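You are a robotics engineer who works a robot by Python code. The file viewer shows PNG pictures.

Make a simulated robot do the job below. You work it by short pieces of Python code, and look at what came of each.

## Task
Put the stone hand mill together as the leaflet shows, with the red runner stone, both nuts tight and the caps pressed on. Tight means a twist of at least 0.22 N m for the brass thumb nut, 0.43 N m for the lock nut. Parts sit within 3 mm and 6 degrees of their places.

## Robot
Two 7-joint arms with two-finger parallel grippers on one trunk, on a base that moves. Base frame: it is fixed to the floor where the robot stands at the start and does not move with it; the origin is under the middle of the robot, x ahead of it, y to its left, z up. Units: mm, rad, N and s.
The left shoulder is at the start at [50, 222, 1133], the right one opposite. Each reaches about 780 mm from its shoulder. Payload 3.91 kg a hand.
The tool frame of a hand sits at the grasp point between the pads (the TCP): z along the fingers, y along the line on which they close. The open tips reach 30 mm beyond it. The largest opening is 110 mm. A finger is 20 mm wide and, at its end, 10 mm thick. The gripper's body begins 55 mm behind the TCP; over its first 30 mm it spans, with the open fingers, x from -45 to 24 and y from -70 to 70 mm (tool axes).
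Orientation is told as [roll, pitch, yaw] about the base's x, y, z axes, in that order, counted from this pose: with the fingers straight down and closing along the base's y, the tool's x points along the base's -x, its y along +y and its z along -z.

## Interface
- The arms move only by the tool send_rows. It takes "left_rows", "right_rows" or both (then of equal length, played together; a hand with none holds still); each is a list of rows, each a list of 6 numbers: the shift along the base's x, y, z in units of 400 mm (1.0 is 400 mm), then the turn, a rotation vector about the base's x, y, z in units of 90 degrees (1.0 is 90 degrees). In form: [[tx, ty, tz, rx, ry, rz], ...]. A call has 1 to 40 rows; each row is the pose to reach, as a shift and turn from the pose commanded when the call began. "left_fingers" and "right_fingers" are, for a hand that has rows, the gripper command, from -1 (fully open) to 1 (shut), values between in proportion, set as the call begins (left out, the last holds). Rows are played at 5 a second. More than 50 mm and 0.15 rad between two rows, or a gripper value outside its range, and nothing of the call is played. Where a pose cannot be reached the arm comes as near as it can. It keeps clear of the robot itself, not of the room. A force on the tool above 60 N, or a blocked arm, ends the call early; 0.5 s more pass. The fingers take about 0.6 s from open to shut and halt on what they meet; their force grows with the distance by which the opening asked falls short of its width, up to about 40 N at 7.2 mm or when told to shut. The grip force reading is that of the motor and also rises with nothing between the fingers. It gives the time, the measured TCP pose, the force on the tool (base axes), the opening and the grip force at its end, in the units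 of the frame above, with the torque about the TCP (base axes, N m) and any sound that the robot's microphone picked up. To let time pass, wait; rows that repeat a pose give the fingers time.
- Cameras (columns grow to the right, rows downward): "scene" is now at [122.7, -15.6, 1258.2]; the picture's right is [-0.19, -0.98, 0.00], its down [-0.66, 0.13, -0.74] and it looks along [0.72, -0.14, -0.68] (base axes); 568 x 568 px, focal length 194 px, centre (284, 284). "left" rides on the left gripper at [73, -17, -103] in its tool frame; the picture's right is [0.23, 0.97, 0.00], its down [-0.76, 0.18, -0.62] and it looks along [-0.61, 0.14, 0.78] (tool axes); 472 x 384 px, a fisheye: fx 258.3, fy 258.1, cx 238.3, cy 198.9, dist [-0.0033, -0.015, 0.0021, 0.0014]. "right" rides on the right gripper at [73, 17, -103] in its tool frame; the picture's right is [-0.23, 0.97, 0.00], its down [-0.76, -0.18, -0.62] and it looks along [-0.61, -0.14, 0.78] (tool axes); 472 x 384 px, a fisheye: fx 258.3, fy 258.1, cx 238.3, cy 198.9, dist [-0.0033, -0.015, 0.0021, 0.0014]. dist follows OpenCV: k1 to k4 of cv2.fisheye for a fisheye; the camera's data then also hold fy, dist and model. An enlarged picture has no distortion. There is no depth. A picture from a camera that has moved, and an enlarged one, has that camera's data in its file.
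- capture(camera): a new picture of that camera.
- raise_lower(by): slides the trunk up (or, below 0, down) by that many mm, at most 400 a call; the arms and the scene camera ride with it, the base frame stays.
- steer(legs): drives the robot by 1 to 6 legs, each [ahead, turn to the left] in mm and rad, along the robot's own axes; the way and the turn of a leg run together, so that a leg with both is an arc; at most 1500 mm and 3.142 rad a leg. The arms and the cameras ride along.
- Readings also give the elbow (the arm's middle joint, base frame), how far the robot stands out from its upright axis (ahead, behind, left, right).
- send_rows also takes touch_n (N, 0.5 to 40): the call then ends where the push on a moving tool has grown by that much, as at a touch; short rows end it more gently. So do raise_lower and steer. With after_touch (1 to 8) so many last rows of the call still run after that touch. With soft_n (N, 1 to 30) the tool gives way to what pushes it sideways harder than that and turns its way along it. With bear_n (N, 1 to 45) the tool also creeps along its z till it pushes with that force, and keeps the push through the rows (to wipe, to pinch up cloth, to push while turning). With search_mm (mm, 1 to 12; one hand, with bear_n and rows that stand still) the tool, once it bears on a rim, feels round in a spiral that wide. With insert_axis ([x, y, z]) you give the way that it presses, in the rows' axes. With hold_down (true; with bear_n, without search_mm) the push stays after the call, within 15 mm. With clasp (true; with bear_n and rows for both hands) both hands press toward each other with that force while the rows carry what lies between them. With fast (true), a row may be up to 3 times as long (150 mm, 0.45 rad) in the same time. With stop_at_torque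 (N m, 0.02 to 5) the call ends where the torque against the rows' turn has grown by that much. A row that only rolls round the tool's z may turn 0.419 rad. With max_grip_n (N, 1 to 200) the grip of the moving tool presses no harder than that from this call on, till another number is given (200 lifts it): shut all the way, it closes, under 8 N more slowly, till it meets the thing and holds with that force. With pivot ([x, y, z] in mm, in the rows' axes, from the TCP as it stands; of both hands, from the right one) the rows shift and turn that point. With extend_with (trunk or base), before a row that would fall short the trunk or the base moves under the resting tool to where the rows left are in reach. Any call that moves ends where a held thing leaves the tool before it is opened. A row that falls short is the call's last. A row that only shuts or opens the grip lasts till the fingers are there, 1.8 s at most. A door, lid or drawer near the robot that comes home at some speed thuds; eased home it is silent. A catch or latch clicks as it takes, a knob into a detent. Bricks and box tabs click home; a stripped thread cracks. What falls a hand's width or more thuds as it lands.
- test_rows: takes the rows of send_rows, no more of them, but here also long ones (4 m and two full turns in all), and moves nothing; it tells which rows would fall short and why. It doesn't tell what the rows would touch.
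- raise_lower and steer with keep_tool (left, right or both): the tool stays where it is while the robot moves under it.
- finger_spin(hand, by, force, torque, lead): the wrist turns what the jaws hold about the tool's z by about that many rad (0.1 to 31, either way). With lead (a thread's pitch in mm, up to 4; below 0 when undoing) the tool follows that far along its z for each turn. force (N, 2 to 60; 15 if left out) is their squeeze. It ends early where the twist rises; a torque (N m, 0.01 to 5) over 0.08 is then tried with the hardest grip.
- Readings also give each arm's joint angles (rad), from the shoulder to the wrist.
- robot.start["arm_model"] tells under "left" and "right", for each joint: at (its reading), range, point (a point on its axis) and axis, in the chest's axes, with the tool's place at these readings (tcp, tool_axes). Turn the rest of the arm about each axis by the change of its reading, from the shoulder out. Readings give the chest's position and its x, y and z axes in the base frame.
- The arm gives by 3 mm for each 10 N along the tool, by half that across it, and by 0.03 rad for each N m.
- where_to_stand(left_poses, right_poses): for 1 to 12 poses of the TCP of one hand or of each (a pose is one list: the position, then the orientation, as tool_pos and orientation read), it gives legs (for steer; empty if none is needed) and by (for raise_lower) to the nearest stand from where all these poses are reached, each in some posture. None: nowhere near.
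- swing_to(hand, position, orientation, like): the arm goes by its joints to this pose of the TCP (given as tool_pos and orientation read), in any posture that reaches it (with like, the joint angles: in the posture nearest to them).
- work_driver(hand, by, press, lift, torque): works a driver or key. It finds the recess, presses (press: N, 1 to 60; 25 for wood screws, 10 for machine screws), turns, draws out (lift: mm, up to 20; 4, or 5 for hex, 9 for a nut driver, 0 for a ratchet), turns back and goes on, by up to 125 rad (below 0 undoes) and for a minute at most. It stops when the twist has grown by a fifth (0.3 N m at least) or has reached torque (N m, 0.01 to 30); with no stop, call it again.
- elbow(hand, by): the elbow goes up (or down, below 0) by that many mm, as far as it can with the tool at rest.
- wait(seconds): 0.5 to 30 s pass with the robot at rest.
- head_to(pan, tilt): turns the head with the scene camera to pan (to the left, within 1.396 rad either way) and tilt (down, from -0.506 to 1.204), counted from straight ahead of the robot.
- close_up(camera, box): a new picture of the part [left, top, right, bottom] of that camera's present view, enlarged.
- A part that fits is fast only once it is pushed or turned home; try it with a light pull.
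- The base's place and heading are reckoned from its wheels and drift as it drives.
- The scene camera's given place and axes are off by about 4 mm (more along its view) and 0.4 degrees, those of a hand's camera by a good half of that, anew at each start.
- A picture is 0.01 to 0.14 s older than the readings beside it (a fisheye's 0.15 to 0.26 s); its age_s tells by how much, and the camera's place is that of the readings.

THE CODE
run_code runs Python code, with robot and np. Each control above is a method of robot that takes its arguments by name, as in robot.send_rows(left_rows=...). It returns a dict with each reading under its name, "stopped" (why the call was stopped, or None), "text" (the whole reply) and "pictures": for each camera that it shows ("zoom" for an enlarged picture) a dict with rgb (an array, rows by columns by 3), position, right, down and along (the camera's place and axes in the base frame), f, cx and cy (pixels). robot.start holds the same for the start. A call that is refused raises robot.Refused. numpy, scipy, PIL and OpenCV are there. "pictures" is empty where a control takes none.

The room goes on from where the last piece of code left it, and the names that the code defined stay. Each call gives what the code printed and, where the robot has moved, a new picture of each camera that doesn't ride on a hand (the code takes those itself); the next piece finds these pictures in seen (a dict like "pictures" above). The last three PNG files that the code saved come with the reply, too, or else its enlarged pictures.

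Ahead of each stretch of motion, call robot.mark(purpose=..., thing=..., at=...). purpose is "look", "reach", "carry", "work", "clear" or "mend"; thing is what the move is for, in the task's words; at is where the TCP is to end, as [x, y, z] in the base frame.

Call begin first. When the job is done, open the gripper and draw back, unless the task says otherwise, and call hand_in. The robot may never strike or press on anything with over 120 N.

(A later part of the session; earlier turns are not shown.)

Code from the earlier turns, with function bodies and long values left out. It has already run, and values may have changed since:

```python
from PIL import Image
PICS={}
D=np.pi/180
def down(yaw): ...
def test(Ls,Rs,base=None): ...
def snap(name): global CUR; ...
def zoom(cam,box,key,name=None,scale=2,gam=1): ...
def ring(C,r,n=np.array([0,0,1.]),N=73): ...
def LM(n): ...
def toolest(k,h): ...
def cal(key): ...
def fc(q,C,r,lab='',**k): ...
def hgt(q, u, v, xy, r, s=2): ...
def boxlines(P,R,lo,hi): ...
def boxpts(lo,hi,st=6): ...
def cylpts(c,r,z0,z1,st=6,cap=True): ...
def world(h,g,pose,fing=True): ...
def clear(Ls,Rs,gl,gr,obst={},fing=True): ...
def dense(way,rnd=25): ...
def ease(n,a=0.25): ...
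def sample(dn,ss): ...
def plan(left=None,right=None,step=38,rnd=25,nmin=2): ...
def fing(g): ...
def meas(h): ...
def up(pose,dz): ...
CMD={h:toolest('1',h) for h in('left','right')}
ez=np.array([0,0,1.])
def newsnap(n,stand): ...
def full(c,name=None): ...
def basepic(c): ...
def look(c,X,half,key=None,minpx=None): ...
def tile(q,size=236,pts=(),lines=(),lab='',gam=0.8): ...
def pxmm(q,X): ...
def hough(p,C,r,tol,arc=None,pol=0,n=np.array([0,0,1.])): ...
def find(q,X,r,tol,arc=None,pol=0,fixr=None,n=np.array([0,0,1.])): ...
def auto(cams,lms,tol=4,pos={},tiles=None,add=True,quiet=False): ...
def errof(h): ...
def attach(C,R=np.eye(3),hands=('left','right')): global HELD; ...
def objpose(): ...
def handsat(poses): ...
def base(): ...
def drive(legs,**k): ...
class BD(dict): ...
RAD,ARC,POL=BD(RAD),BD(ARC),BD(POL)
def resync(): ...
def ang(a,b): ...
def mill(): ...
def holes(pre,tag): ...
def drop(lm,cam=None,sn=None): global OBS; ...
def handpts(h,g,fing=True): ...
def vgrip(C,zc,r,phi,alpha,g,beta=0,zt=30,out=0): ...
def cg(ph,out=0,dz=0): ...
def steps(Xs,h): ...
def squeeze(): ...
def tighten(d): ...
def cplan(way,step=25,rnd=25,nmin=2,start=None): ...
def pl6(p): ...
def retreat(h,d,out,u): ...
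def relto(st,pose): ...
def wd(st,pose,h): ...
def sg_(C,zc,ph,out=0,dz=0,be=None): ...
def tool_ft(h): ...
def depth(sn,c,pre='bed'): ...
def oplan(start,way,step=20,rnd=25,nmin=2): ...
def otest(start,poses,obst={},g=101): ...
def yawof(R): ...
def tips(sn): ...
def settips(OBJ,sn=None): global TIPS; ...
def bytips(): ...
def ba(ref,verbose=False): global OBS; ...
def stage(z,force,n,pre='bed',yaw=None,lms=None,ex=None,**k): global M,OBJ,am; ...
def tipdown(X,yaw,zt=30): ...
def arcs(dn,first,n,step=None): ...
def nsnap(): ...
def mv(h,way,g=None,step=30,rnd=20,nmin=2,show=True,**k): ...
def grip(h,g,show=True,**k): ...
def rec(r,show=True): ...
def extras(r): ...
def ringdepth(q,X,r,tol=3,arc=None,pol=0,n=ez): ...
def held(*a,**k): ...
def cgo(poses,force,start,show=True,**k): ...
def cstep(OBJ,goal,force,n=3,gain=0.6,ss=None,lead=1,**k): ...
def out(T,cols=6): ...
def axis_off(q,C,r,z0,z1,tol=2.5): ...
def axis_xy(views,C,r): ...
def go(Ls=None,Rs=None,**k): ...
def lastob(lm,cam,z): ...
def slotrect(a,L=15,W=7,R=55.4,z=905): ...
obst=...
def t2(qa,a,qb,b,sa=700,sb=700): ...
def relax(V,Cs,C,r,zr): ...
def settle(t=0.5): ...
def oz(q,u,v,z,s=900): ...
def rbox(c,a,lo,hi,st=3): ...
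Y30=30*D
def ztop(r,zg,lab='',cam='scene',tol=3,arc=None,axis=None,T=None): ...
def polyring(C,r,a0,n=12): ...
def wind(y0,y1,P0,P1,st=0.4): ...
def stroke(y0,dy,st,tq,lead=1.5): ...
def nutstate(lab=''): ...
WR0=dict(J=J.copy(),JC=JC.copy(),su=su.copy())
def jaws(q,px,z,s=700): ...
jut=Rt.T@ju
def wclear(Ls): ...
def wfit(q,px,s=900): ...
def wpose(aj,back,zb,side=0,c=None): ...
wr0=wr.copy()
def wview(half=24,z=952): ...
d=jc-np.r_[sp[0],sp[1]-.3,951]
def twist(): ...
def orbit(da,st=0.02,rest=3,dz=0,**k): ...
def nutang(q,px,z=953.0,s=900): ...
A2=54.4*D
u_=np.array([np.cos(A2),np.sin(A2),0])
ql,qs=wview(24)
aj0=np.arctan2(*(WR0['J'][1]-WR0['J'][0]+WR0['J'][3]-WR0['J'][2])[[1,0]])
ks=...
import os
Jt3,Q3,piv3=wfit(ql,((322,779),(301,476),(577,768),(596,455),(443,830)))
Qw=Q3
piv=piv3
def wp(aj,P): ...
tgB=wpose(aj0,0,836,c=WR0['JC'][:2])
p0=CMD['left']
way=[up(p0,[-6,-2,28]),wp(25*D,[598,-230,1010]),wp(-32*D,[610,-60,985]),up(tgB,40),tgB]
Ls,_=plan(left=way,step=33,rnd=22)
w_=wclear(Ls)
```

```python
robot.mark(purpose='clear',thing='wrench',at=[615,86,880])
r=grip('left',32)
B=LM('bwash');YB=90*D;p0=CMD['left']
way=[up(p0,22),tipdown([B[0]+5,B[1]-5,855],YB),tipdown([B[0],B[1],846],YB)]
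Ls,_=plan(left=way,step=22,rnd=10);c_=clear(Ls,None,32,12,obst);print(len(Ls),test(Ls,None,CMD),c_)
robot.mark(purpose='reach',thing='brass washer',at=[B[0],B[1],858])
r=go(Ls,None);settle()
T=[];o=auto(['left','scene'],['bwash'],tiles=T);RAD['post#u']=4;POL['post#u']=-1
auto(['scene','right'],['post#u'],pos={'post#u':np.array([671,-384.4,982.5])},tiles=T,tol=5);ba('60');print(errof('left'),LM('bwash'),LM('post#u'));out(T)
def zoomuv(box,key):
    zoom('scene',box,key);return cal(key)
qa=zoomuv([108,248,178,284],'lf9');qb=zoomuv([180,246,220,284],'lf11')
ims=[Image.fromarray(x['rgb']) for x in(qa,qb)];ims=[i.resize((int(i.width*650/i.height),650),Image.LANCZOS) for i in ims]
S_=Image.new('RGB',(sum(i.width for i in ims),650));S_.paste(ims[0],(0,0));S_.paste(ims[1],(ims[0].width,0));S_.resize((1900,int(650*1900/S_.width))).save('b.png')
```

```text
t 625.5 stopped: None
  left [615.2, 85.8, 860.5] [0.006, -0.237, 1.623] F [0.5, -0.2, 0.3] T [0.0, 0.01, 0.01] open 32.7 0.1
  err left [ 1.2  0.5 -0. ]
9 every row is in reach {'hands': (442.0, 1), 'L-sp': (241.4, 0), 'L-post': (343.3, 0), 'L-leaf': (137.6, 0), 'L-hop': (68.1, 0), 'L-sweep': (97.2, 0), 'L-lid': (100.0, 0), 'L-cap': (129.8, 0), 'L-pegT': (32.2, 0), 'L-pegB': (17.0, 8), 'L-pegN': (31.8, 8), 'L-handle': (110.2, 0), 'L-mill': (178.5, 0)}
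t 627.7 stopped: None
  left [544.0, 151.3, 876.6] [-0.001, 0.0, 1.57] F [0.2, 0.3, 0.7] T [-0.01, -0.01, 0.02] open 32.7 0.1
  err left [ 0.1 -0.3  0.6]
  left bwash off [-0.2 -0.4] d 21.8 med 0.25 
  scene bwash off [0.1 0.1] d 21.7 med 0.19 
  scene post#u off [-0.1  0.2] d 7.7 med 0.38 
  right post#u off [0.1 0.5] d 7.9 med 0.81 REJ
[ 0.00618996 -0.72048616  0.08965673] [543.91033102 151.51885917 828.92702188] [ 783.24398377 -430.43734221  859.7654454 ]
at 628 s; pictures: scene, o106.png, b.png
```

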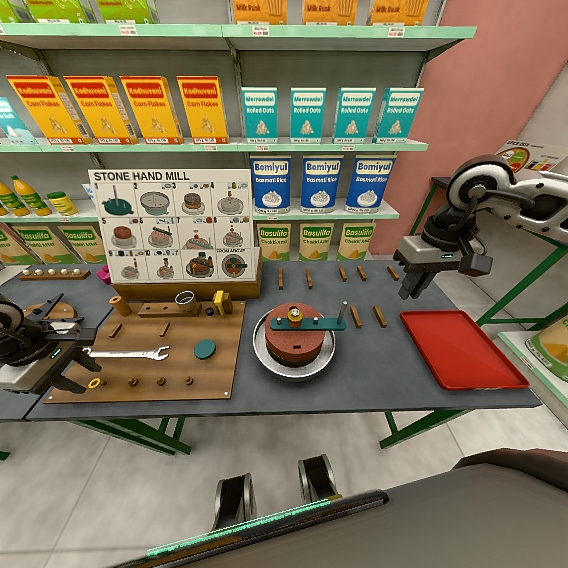

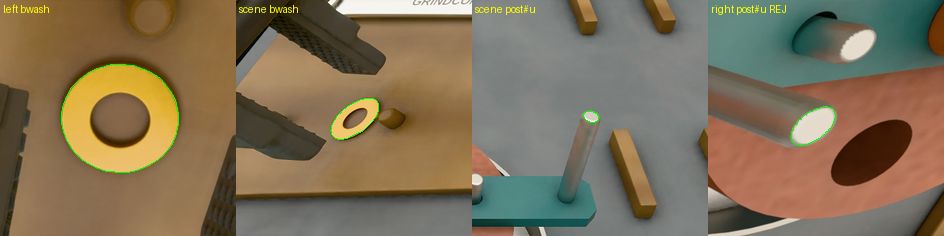

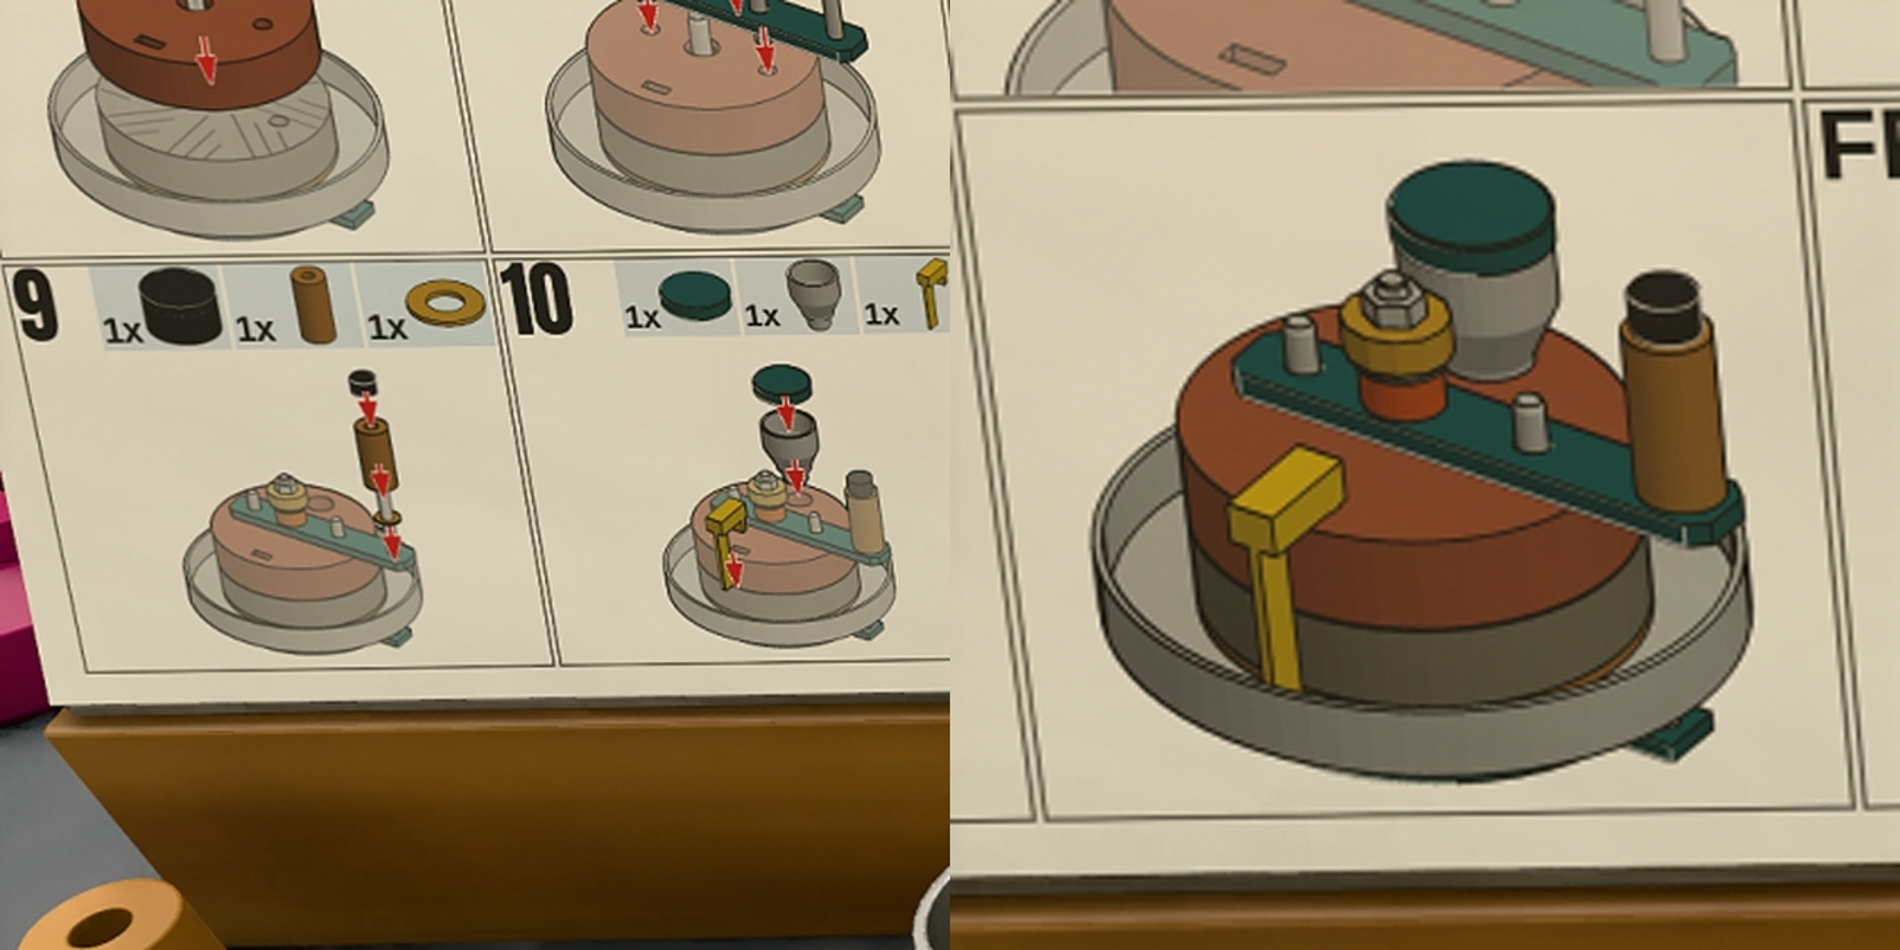

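```python
e=errof('left');B=LM('bwash')
r=mv('left',[tipdown(np.r_[B[:2],838]-e,YB),tipdown(np.r_[B[:2],824.8]-e,YB)],step=3.5,rnd=3,touch_n=3)
if r['stopped']: r=go([up(CMD['left'],-0.3)],None,gl=0,max_grip_n=20)
settle()
T=[];RAD['bwash']=10.9;o=auto(['left','scene'],['bwash'],tiles=T,add=False)
Pt,Rt=toolest(CUR,'left');bin_=Rt.T@(o['left','bwash'][1]['C']-Pt);print(bin_)
out([tile(look(c,B,20),600) for c in('scene','left')],2)
PO=np.array([670.9,-384.2,982.5])
for y in(20,30,45,60):
    print(y,clear([tipdown(np.r_[PO[:2],z],y*D) for z in(913,950,1000,1060)],None,30,12,{}))
```

```text
t 630.3 stopped: stopped in row 8 (left hand): the force on the tool changed by as much as was asked; the commanded pose now lies on the row's line, as far along as the tool got
  left [543.6, 152.0, 857.2] [0.001, -0.002, 1.57] F [-0.8, 1.2, 1.0] T [-0.01, 0.06, 0.01] open 32.7 0.2
  >> stopped in row 8 (left hand): the force on the tool changed by as much as was asked; the commanded pose now lies on the row's line, as far along as the tool got
  err left [-0.3 -0.2  2.5]
t 631.4 stopped: None
  left [543.9, 152.1, 857.3] [0.001, -0.002, 1.572] F [0.1, -0.1, -0.2] T [0.02, 0.0, -0.01] open 20.7 19.3
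  err left [-0.  -0.1  0.4]
  left bwash off [-0.3  0.3] d 21.9 med 0.27 
  scene bwash off [0.5 0.3] d 21.8 med 0.11 
[ 0.03341627  0.04884978 29.51691561]
20 {'hands': (21.0, 2)}
30 {'hands': (19.7, 1)}
45 {'hands': (21.7, 1)}
60 {'hands': (8.1, 1)}
at 632 s; pictures: scene, o107.png
```

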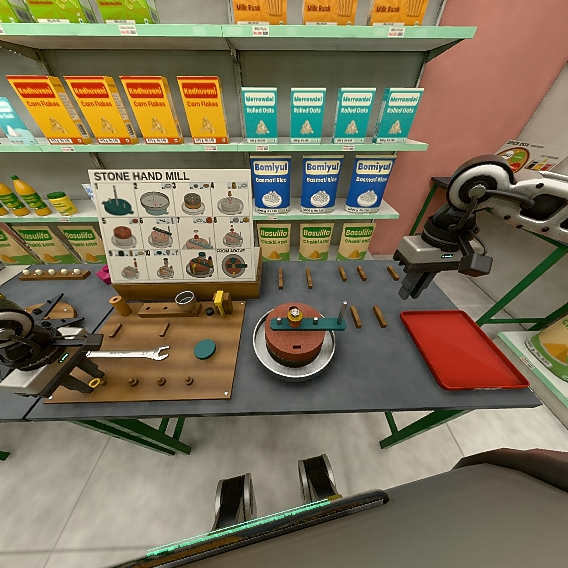

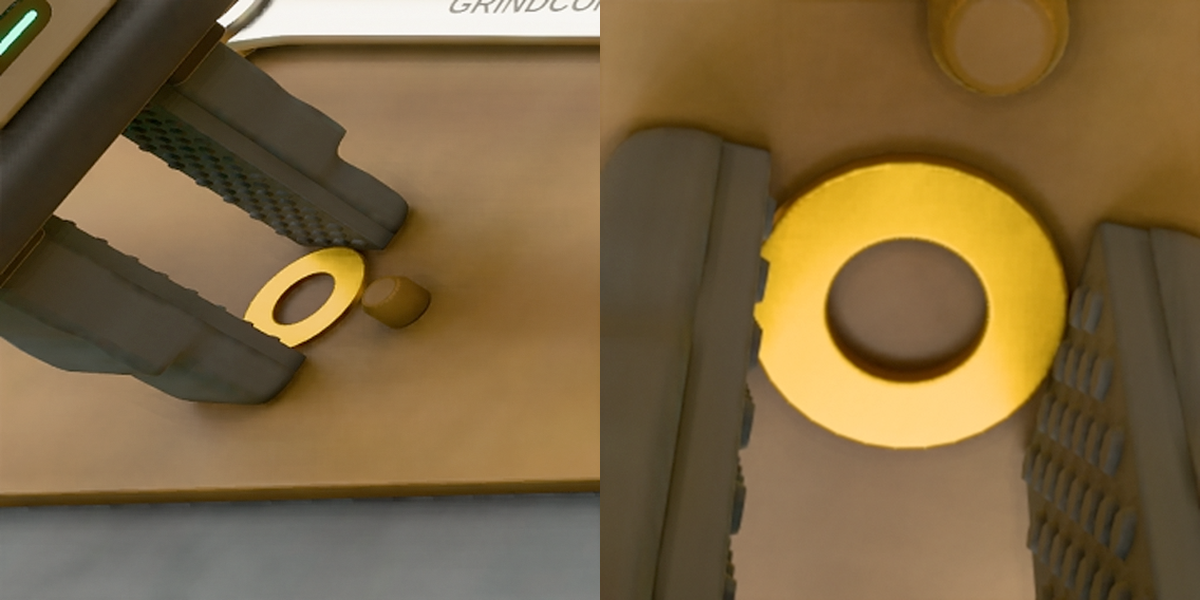

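```python
obst['post']=cylpts(PO,5,913,983,3)
p0=CMD['left'];tg=(np.r_[PO[:2],990]-down(Y30)@bin_,down(Y30))
way=[up(p0,45),(np.array([600,-60,1000.]),down(62*D)),(np.r_[PO[0]-6,PO[1]+30,1032.],down(Y30)),tg]
Ls,Rs=plan(left=way,right=[up(CMD['right'],[0,-50,0])],step=32,rnd=22);print(len(Ls),test(Ls,Rs,CMD),clear(Ls,Rs,21,12,obst),tg[0])
robot.mark(purpose='carry',thing='brass washer',at=[PO[0],PO[1],944])
r=go(Ls,Rs);settle()
def hover(name,rin,rad,A,zr,half=22,tol=2.5,extra=[]):
    basepic('left');Pt,Rt=toolest(CUR,'left');X=Pt+Rt@rin;RAD[name]=rad
    T=[];o=auto(['left','scene'],[name],pos={name:X},tiles=T,add=False,tol=tol);print('pred',(X-A).round(2))
    V={c:look(c,np.r_[A[:2],A[2]+2],half,minpx=14) for c in('scene','left')}
    L=[ring(np.r_[A[:2],z],r_) for z,r_ in zr]+[ring(X,rad)]+extra
    out([tile(V[c],900,lines=L) for c in V],2);return o,V,X
o,V,X=hover('bwash#h',bin_,10.9,PO,((982.5,4),(965,5),(950,5)))
d=relax(V,{c:o[c,'bwash#h'][1]['C'] for c in('scene','left')},PO,5,{'scene':(950,968),'left':(940,965)});print(d)
```

```text
28 every row is in reach {'hands': (69.2, 27), 'L-sp': (34.4, 20), 'R-sp': (206.2, 0), 'L-post': (8.4, 26), 'R-post': (112.4, 0), 'L-leaf': (197.7, 17), 'R-leaf': (334.0, 0), 'L-hop': (135.2, 9), 'R-hop': (486.8, 0), 'L-sweep': (120.4, 13), 'R-sweep': (395.6, 0), 'L-lid': (105.4, 9), 'R-lid': (438.0, 0), 'L-cap': (168.4, 10), 'R-cap': (465.3, 0), 'L-pegT': (55.9, 5), 'R-pegT': (584.6, 0), 'L-pegB': (10.7, 0), 'R-pegB': (646.5, 0), 'L-pegN': (28.3, 0), 'R-pegN': (707.4, 0), 'L-handle': (128.9, 0), 'R-handle': (677.8, 0), 'L-mill': (34.4, 20), 'R-mill': (165.1, 0)} [ 670.95336423 -384.22559702 1019.51691561]
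t 638.0 stopped: None
  left [672.1, -383.5, 1019.4] [-0.001, -0.003, 0.526] F [0.5, 0.3, 0.3] T [-0.02, 0.03, 0.03] open 20.6 19.5
  err left [ 1.1  0.7 -0.1]
  err right [ 0.3  0.7 -0.2]
  left bwash#h off [-0.1  0. ] d 21.9 med 0.61 
  scene bwash#h off [-1. -1.] d 21.7 med 0.68 REJ
pred [ 0.92 -1.03  7.42]
Traceback (most recent call last):
  File "code180", line 14, in <module>
    d=relax(V,{c:o[c,'bwash#h'][1]['C'] for c in('scene','left')},PO,5,{'scene':(950,968),'left':(940,965)});print(d)
                 ~^^^^^^^^^^^^^
KeyError: ('scene', 'bwash#h')
at 638 s; pictures: scene, o108.png
```

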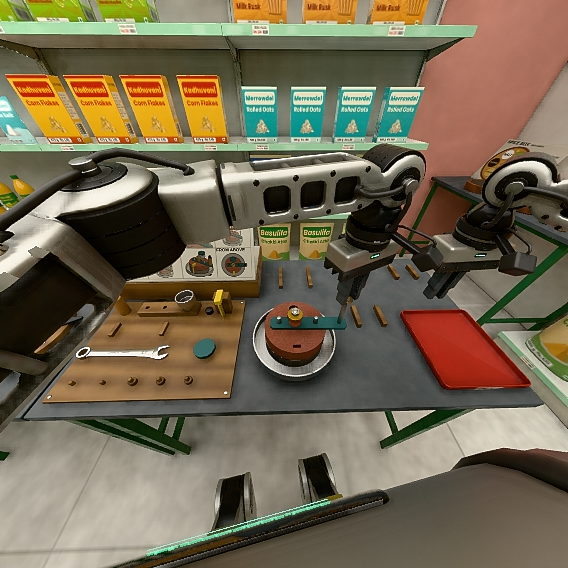

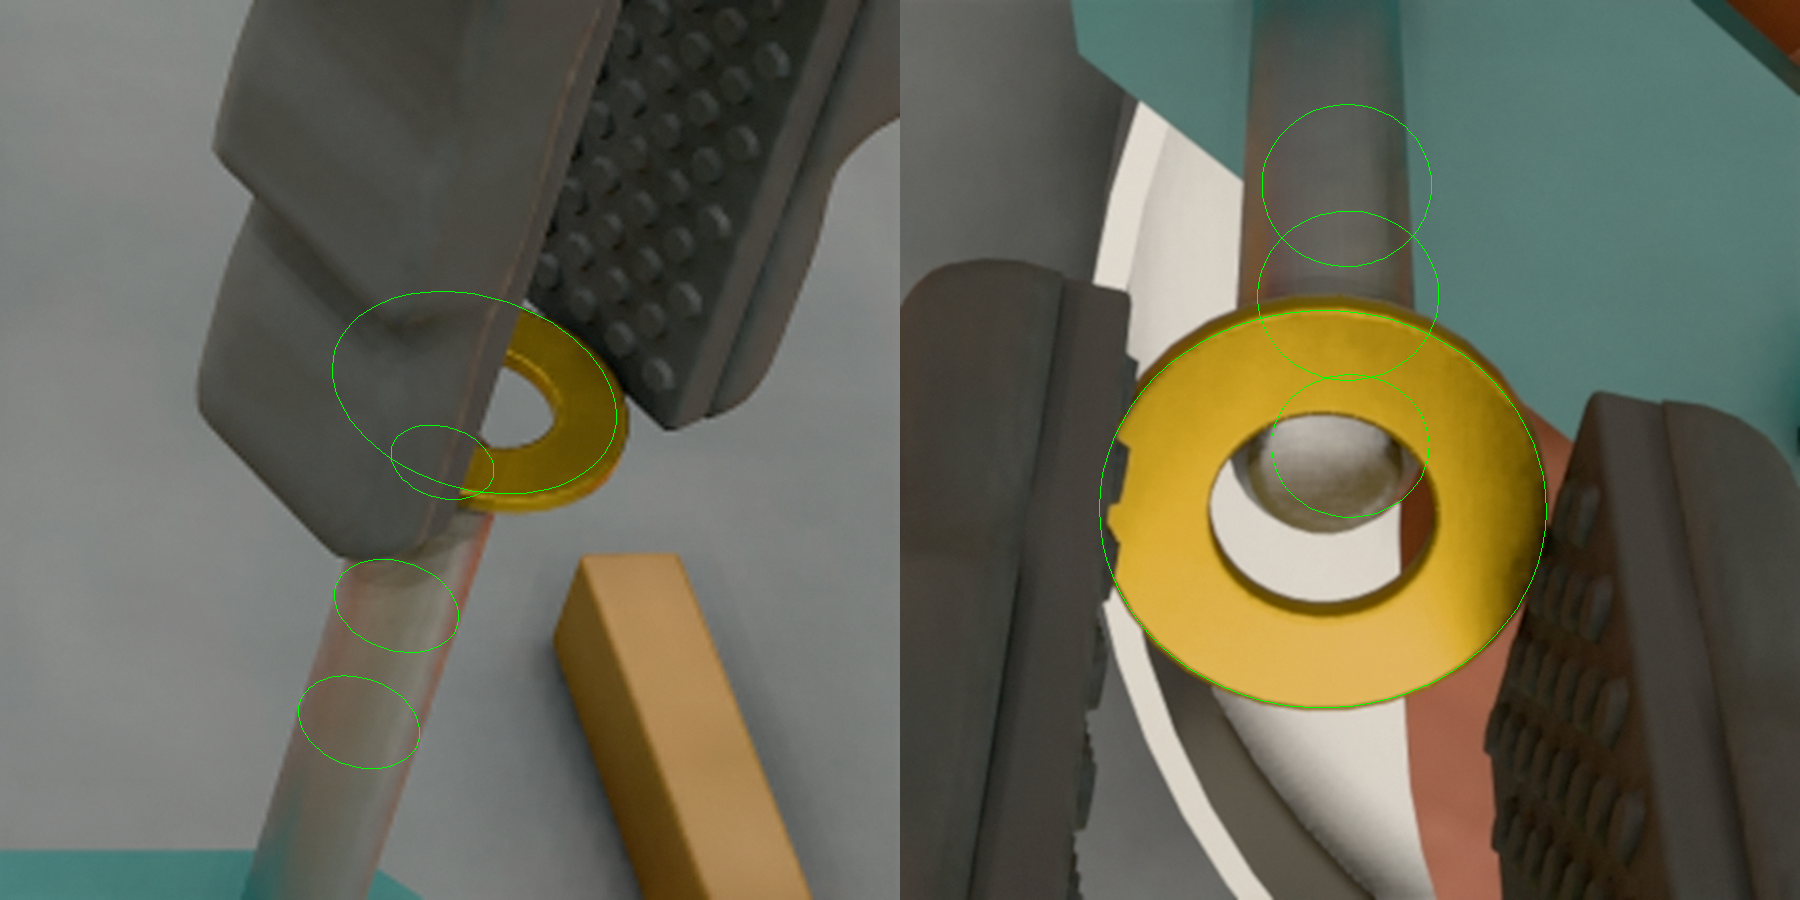

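```python
p0=CMD['left']
r=mv('left',[up(p0,[0.9,1.15,-3]),up(p0,[0.9,1.15,-79])],step=5.5,rnd=2,touch_n=4)
print(CMD['left'][0],p0[0]);settle()
Pt,Rt=toolest(CUR,'left')
out([tile(look(c,Pt+[0,0,-25],25,minpx=16),700) for c in('scene','left')],2)
```

```text
t 642.9 stopped: stopped in row 18 (left hand): the force on the tool changed by as much as was asked; the commanded pose now lies on the row's line, as far along as the tool got
  left [671.5, -382.6, 943.2] [-0.001, -0.003, 0.526] F [0.5, 0.7, 0.1] T [-0.02, -0.04, -0.03] open 20.6 19.3
  >> stopped in row 18 (left hand): the force on the tool changed by as much as was asked; the commanded pose now lies on the row's line, as far along as the tool got
  err left [-0.4  0.5  2.7]
[ 671.85336423 -383.07559702  943.10362578] [ 670.95336423 -384.22559702 1019.51691561]
at 643 s; pictures: scene, o109.png
```

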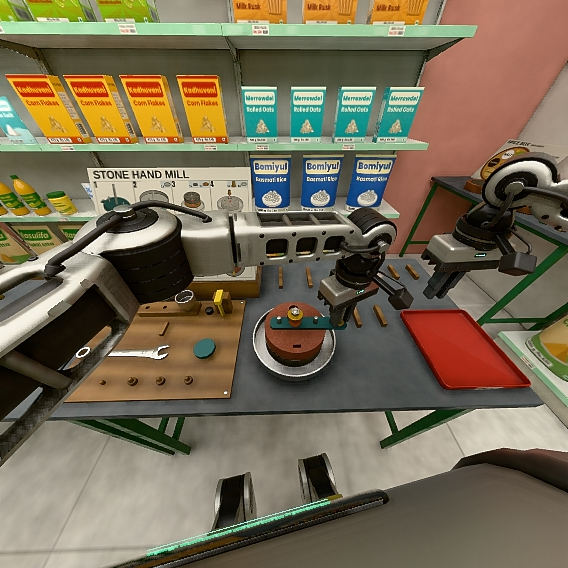

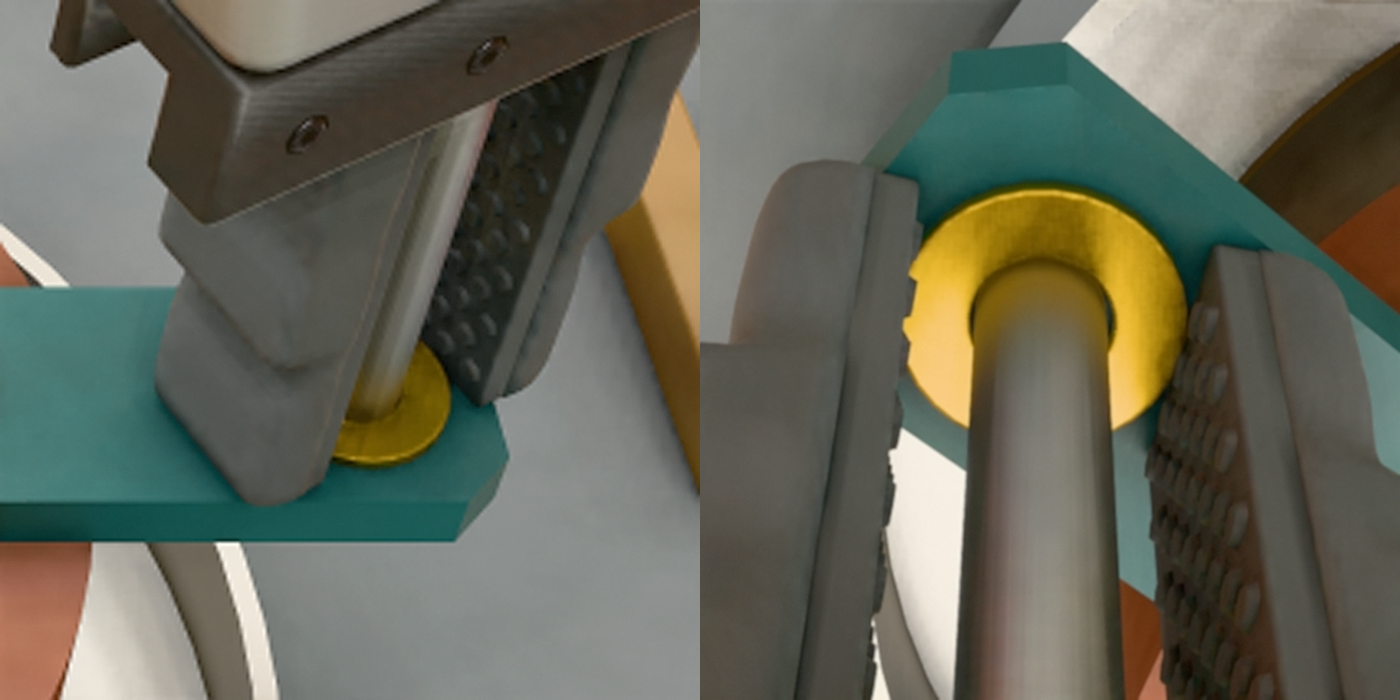

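```python
robot.mark(purpose='clear',thing='brass washer',at=[672,-383,1030])
r=grip('left',40)
H=LM('handle');p0=CMD['left'];print(H)
way=[up(p0,88),(np.array([690,-100,1030.]),down(Y30)),(np.r_[H[0]-6,H[1]-25,975],down(Y30)),tipdown([H[0],H[1],897],Y30)]
Ls,_=plan(left=way,step=32,rnd=25);c_=clear(Ls,None,40,12,obst);print(len(Ls),test(Ls,None,CMD),c_)
print(clear([tipdown([H[0],H[1],860],Y30)],None,40,12,obst))
if min(v[0] for v in c_.values())>9:
    robot.mark(purpose='reach',thing='wooden handle',at=[H[0],H[1],892])
    r=go(Ls,None);settle()
    T=[];o=auto(['left','scene'],['handle'],tiles=T);auto(['scene'],['post#u'],pos={'post#u':PO},tiles=T);auto(['scene'],['lid'],tiles=T,add=False)
    ba('60');print(errof('left'),LM('handle'));out(T);full('left','l.png')
```

```text
t 644.0 stopped: None
  left [671.6, -382.5, 943.3] [-0.001, -0.003, 0.526] F [-0.2, -0.3, -0.2] T [-0.02, 0.01, 0.01] open 39.6 0.0
  err left [-0.3  0.6  0.2]
[738.53559685 208.57614214 885.49520328]
28 every row is in reach {'hands': (70.2, 1), 'L-sp': (42.8, 7), 'L-post': (14.8, 0), 'L-leaf': (38.1, 27), 'L-hop': (52.1, 27), 'L-sweep': (86.4, 16), 'L-lid': (151.3, 16), 'L-cap': (137.6, 17), 'L-pegT': (185.0, 18), 'L-pegB': (192.5, 20), 'L-pegN': (183.8, 27), 'L-handle': (12.9, 27), 'L-mill': (12.8, 0)}
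{'hands': (643.1, 0), 'L-sp': (410.4, 0), 'L-post': (509.6, 0), 'L-leaf': (30.5, 0), 'L-hop': (19.5, 0), 'L-sweep': (214.1, 0), 'L-lid': (236.6, 0), 'L-cap': (202.0, 0), 'L-pegT': (202.5, 0), 'L-pegB': (191.4, 0), 'L-pegN': (175.3, 0), 'L-handle': (6.8, 0), 'L-mill': (351.9, 0)}
t 651.2 stopped: None
  left [737.7, 208.9, 927.0] [-0.001, -0.003, 0.526] F [-0.8, -0.3, -0.3] T [-0.02, 0.0, -0.03] open 39.6 0.1
  err left [-0.8  0.3 -0. ]
  left handle off [-0.3  0.1] d 11.1 med 0.13 
  scene handle off [ 0.2 -0. ] d 11.0 med 0.16 
  scene post#u off [-0. -0.] d 7.7 med 0.43 
  scene lid off [-0.6 -0.8] d 49.7 med 0.13 
[-0.30435257 -0.72680728  0.17041834] [738.50687616 208.59317501 885.48136212]
at 652 s; pictures: scene, o110.png, l.png
```

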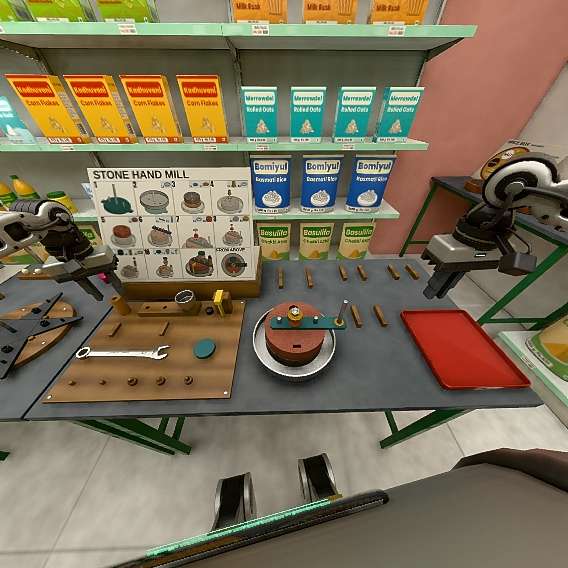

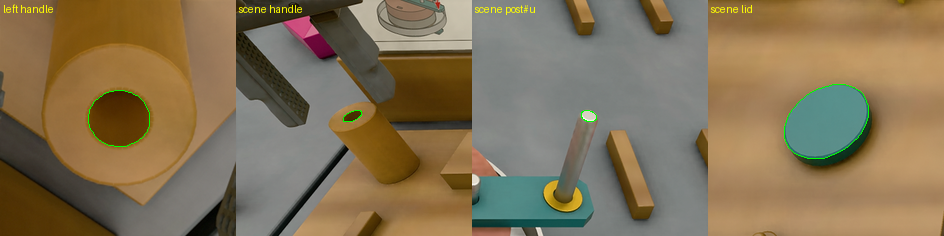

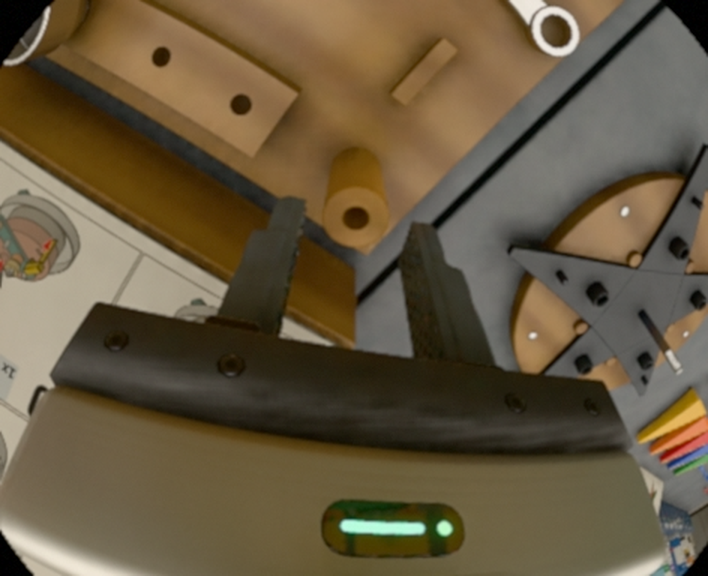

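```python
e=errof('left');H=LM('handle')
r=mv('left',[tipdown(np.r_[H[:2],863]-e,Y30)],step=9,touch_n=8)
if not r['stopped']: r=grip('left',0,max_grip_n=18)
settle();RAD['handle']=5.5
T=[];o=auto(['left','scene'],['handle'],tiles=T,add=False)
Pt,Rt=toolest(CUR,'left');hin=Rt.T@(o['left','handle'][1]['C']-Pt);hax=Rt.T@(-ez);print(hin,hax)
hbot=hin+hax*58.2
p0=CMD['left'];tg=(np.r_[PO[0]+0.8,PO[1]+1.0,990]-down(Y30)@hbot,down(Y30))
way=[up(p0,[-4,0,60]),(np.array([700,20,1045.]),down(Y30)),(np.r_[PO[0]+3,PO[1]+35,1068.],down(Y30)),tg]
Ls,_=plan(left=way,step=32,rnd=25);print(len(Ls),test(Ls,None,CMD),clear(Ls,None,26,12,{k:v for k,v in obst.items() if k!='handle'}),tg[0])
print([(round(L[0][0]),round(L[0][1]),round(L[0][2]-66)) for L in Ls])
out(T+[tile(look('left',H-[0,0,20],30),470)])
```

```text
t 653.5 stopped: None
  left [739.5, 210.7, 892.4] [-0.001, -0.003, 0.526] F [0.4, 0.3, -0.5] T [0.0, -0.01, 0.01] open 39.6 0.1
  err left [ 0.7  1.4 -0.4]
t 654.7 stopped: None
  left [739.5, 210.6, 892.4] [0.0, -0.003, 0.526] F [1.5, -0.3, 0.1] T [0.0, -0.01, -0.02] open 27.1 14.8
  err left [ 0.7  1.3 -0.4]
  left handle off [ 0.1 -0.2] d 11.1 med 0.21 
  scene handle off [0.2 0.2] d 10.9 med 0.17 
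[0.63971745 0.00839368 7.73011109] [ 0.00307985 -0.00008545  0.99999525]
27 every row is in reach {'hands': (70.5, 26), 'L-sp': (75.5, 19), 'L-post': (43.6, 26), 'L-leaf': (34.2, 0), 'L-hop': (29.8, 0), 'L-sweep': (117.7, 13), 'L-lid': (179.4, 13), 'L-cap': (168.4, 8), 'L-pegT': (198.5, 8), 'L-pegB': (195.1, 0), 'L-pegN': (178.8, 0), 'L-mill': (74.7, 19)} [ 672.41095481 -382.79347996 1055.92983485]
[(738, 209, 832), (738, 209, 842), (737, 209, 859), (735, 207, 880), (731, 190, 896), (727, 164, 909), (722, 137, 922), (717, 110, 935), (712, 83, 948), (707, 56, 962), (702, 28, 974), (699, -1, 980), (696, -31, 982), (694, -62, 984), (692, -93, 986), (690, -123, 988), (688, -154, 990), (686, -184, 992), (683, -215, 994), (681, -245, 996), (679, -276, 997), (677, -305, 999), (675, -331, 1001), (674, -353, 999), (673, -369, 995), (673, -379, 991), (672, -383, 990)]
at 655 s; pictures: scene, o111.png
```

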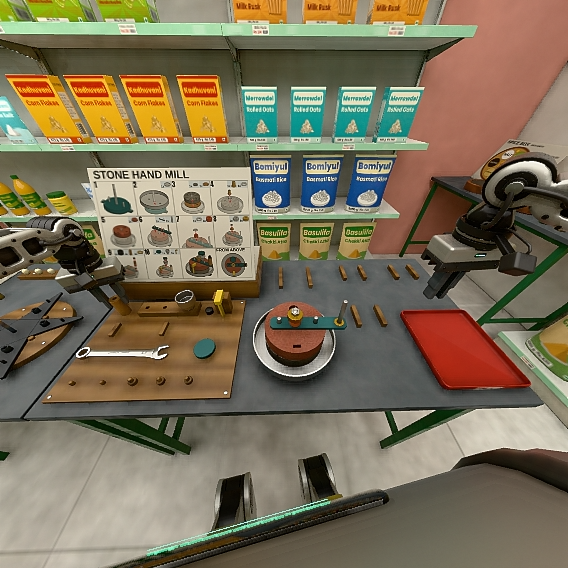

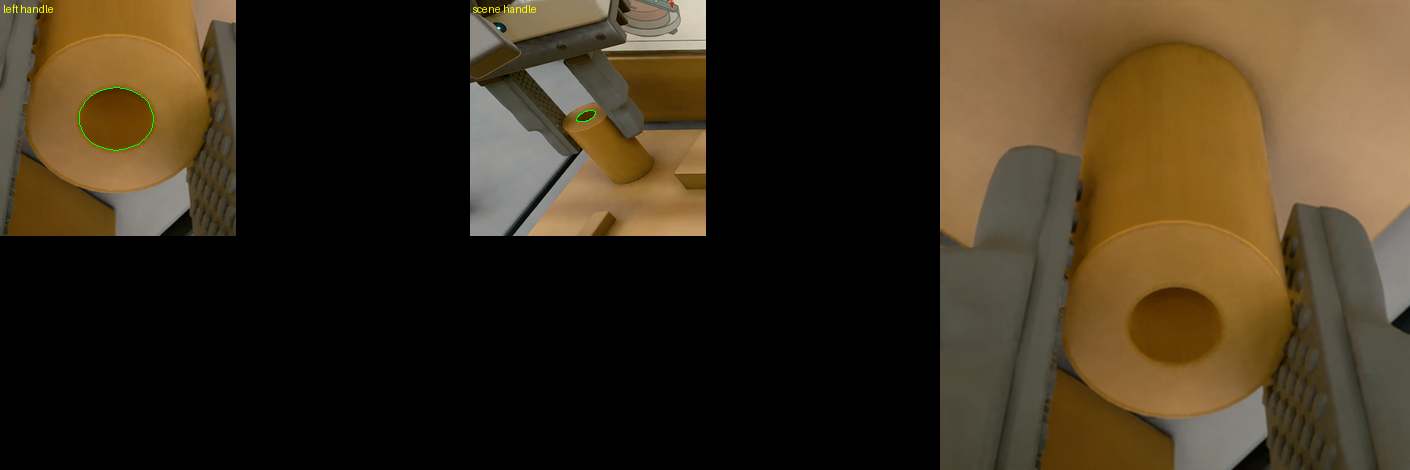

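```python
robot.mark(purpose='carry',thing='wooden handle',at=[PO[0],PO[1],981])
r=go(Ls,None);settle();basepic('left')
Pt,Rt=toolest(CUR,'left');Xb=Pt+Rt@hbot;Xt=Pt+Rt@hin;print(Xb-PO,Xt-PO)
V={c:look(c,np.r_[PO[:2],985],30,minpx=20) for c in('scene','left')}
L=[ring(np.r_[PO[:2],z],5) for z in(950,965)]+[ring(Xb,14),ring(Xb+(Xt-Xb)*0.4,14)]
out([tile(V[c],900,lines=L) for c in V],2)
for c,zp,zh in(('scene',(945,965),(992,1008)),('left',(925,945),(992,1008))):
    print(c,'post',axis_off(V[c],PO,5,*zp)[1].round(2),'handle',axis_off(V[c],PO,14,*zh,tol=3)[1].round(2),axis_off(V[c],PO,5,*zp)[0].round(2))
```

```text
t 661.0 stopped: None
  left [672.4, -382.5, 1056.7] [0.0, -0.003, 0.526] F [-0.3, -0.5, 0.3] T [-0.02, -0.01, 0.0] open 27.1 14.8
  err left [-0.   0.3  0.8]
[0.85106106 0.51782723 8.42599113] [ 0.83380707  0.54803271 66.62598074]
scene post -0.1 handle 0.7 [ 0.38  0.92 -0.  ]
left post -0.5 handle -0.2 [-0.68  0.73  0.  ]
at 661 s; pictures: scene, o112.png
```

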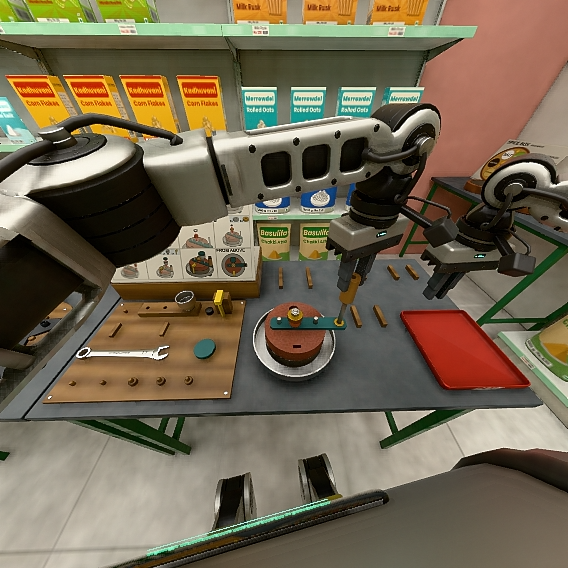

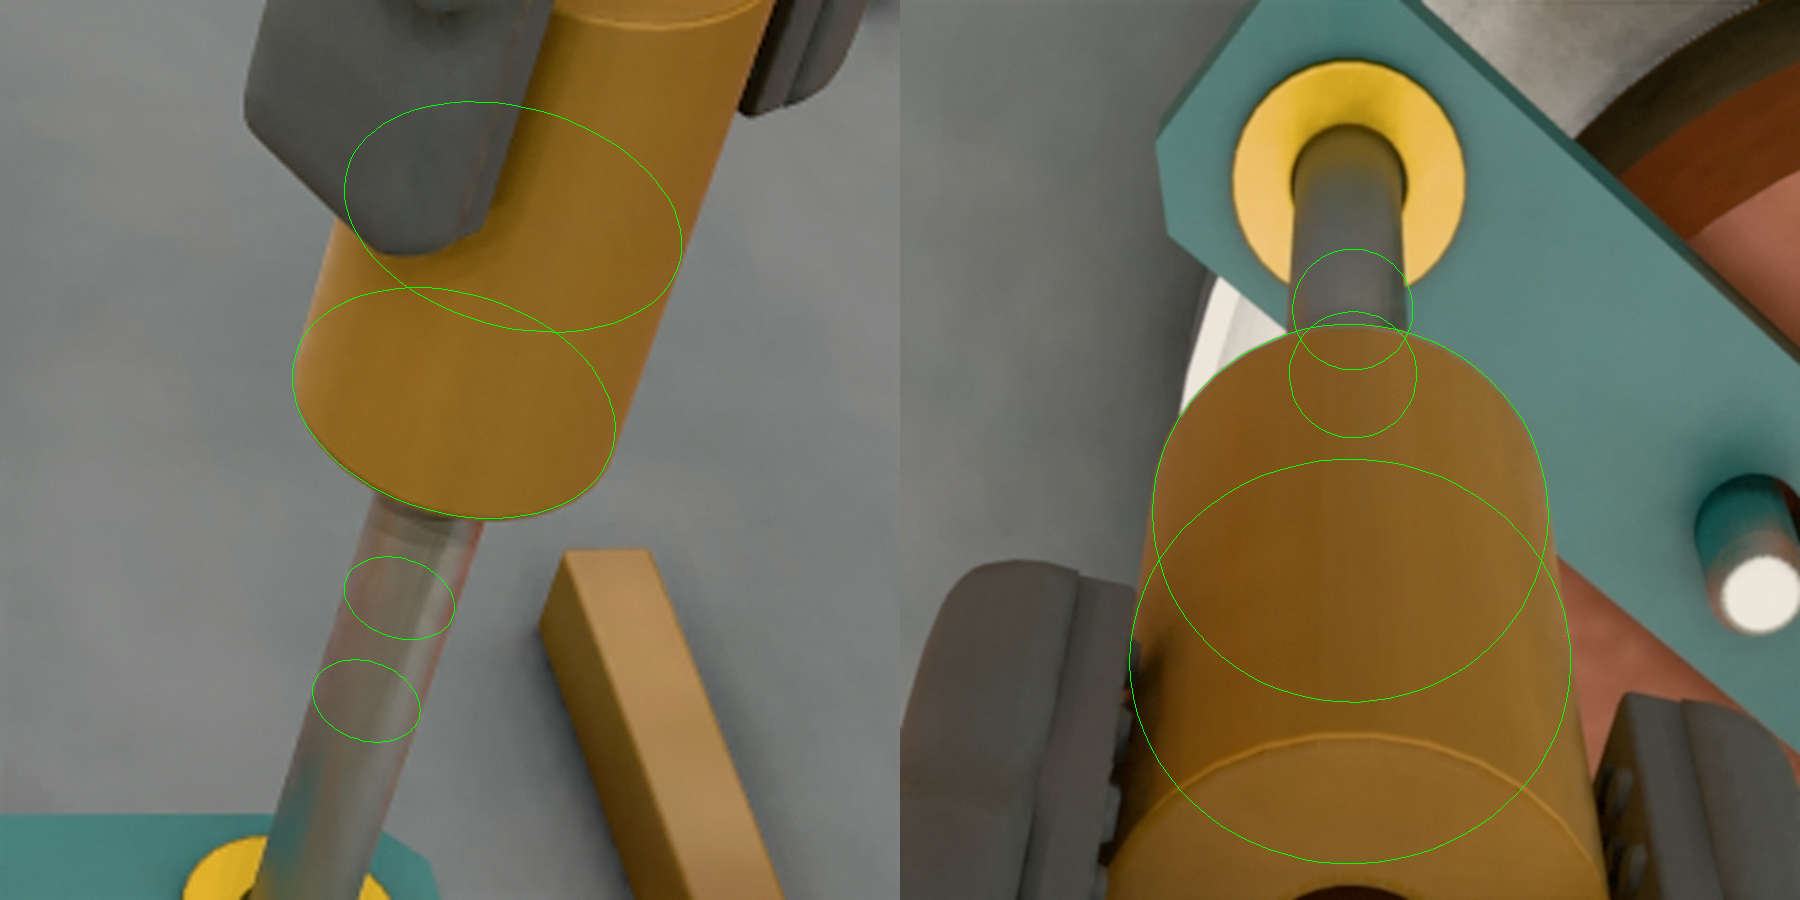

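```python
p0=CMD['left']
r=mv('left',[up(p0,[-0.35,-0.7,-3]),up(p0,[-0.35,-0.7,-80])],step=5.5,rnd=2,touch_n=7)
print(CMD['left'][0],p0[0]);settle()
Pt,Rt=toolest(CUR,'left');print(Pt+Rt@hbot)
out([tile(look(c,np.r_[PO[:2],950],45),700) for c in('scene','left')],2)
```

```text
t 666.0 stopped: stopped in row 19 (left hand): the force on the tool changed by as much as was asked; the commanded pose now lies on the row's line, as far along as the tool got
  left [671.3, -383.8, 979.9] [-0.001, -0.003, 0.526] F [0.2, 0.0, 0.2] T [-0.01, 0.01, 0.0] open 27.1 15.1
  >> stopped in row 19 (left hand): the force on the tool changed by as much as was asked; the commanded pose now lies on the row's line, as far along as the tool got
  err left [-0.8 -0.3  4. ]
[ 672.06095481 -383.49347996  979.97334997] [ 672.41095481 -382.79347996 1055.92983485]
[ 670.79418093 -384.16593618  913.96803448]
at 666 s; pictures: scene, o113.png
```

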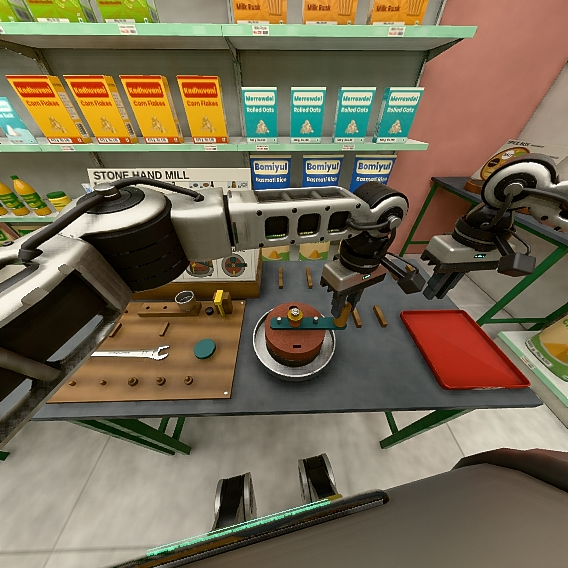

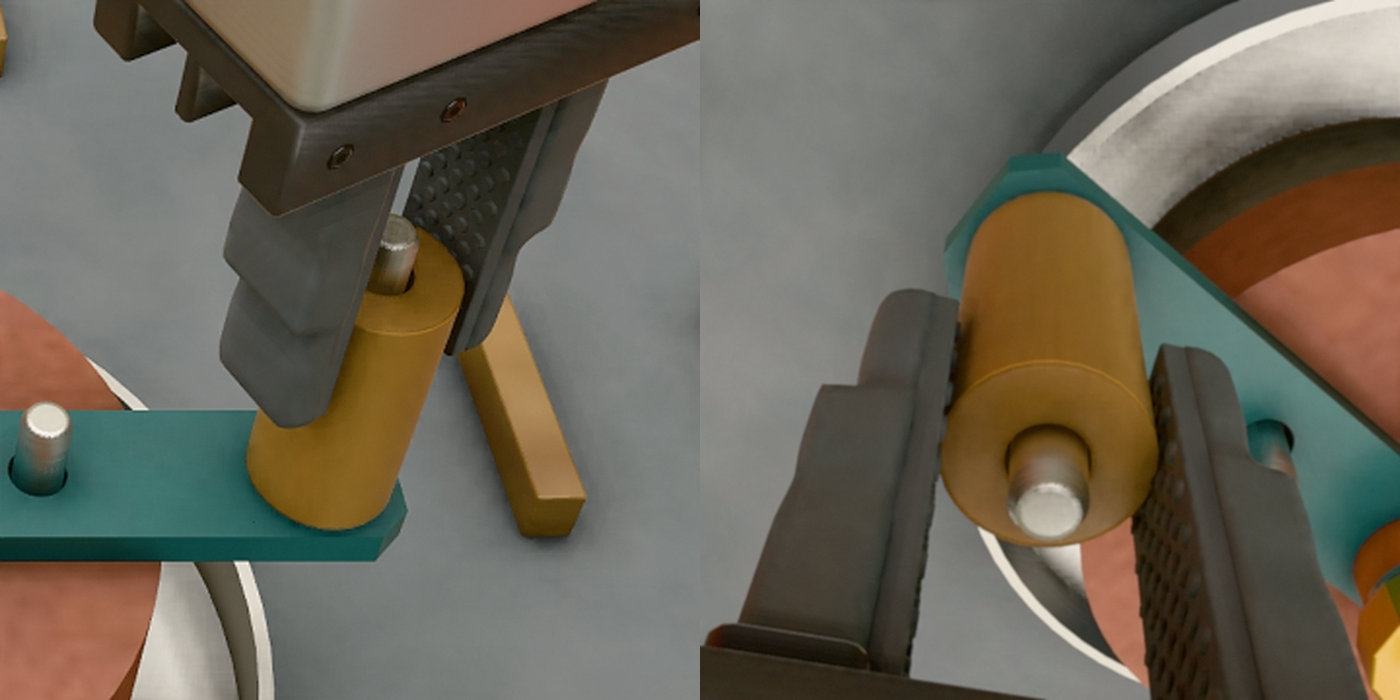

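```python
robot.mark(purpose='clear',thing='wooden handle',at=[672,-383,1025])
r=grip('left',38)
del obst['handle'];obst['post']=np.vstack([cylpts(PO,5,973,983,2),cylpts(PO,14,914,973,3)])
obst['hop']=np.vstack([cylpts([753,19.3,0],24,850,892,3),rbox([735.5,-7.1],4.3*D,[0,0,827],[40,170,847],4)])
K=np.array([749.6,-38.3,841.]);Y94=94.3*D;p0=CMD['left']
way=[up(p0,48),(np.array([705,-200,1025.]),down(62*D)),(np.r_[K[0]-4,K[1]-6,965],down(Y94)),tipdown([K[0],K[1],865],Y94)]
Ls,_=plan(left=way,step=30,rnd=22);c_=clear(Ls,None,32,12,obst);print(len(Ls),test(Ls,None,CMD),c_)
print(clear([tipdown([K[0],K[1],830],Y94)],None,32,12,obst))
if min(v[0] for v in c_.values())>7:
    robot.mark(purpose='reach',thing='black cap',at=[K[0],K[1],861])
    r=go(Ls,None,gl=32);settle()
    T=[];auto(['scene'],['post#u'],pos={'post#u':PO},tiles=T);auto(['left'],['lid'],tiles=T,add=False)
    qk=look('left',K,22,key='capL1');qs=look('scene',K,22,key='capS1',minpx=14);qw=look('left',[750,-82,895],40,key='swL3')
    out([tile(qk,630),tile(qs,630),tile(qw,630)]);full('left','l.png')
```

```text
t 667.0 stopped: None
  left [671.3, -383.8, 979.9] [-0.001, -0.003, 0.526] F [-0.3, -0.2, 0.3] T [0.0, -0.06, -0.02] open 38.3 0.1
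  err left [-0.8 -0.3 -0.1]
25 every row is in reach {'hands': (69.8, 0), 'L-sp': (38.5, 7), 'L-post': (2.0, 0), 'L-leaf': (32.5, 24), 'L-hop': (23.9, 24), 'L-sweep': (10.7, 22), 'L-lid': (72.9, 24), 'L-cap': (22.5, 24), 'L-pegT': (182.5, 24), 'L-pegB': (219.5, 24), 'L-pegN': (264.4, 24), 'L-mill': (38.5, 7)}
{'hands': (381.3, 0), 'L-sp': (172.7, 0), 'L-post': (250.4, 0), 'L-leaf': (26.1, 0), 'L-hop': (22.2, 0), 'L-sweep': (12.0, 0), 'L-lid': (64.0, 0), 'L-cap': (4.6, 0), 'L-pegT': (164.6, 0), 'L-pegB': (203.7, 0), 'L-pegN': (251.5, 0), 'L-mill': (122.1, 0)}
at 667 s; pictures: scene
```

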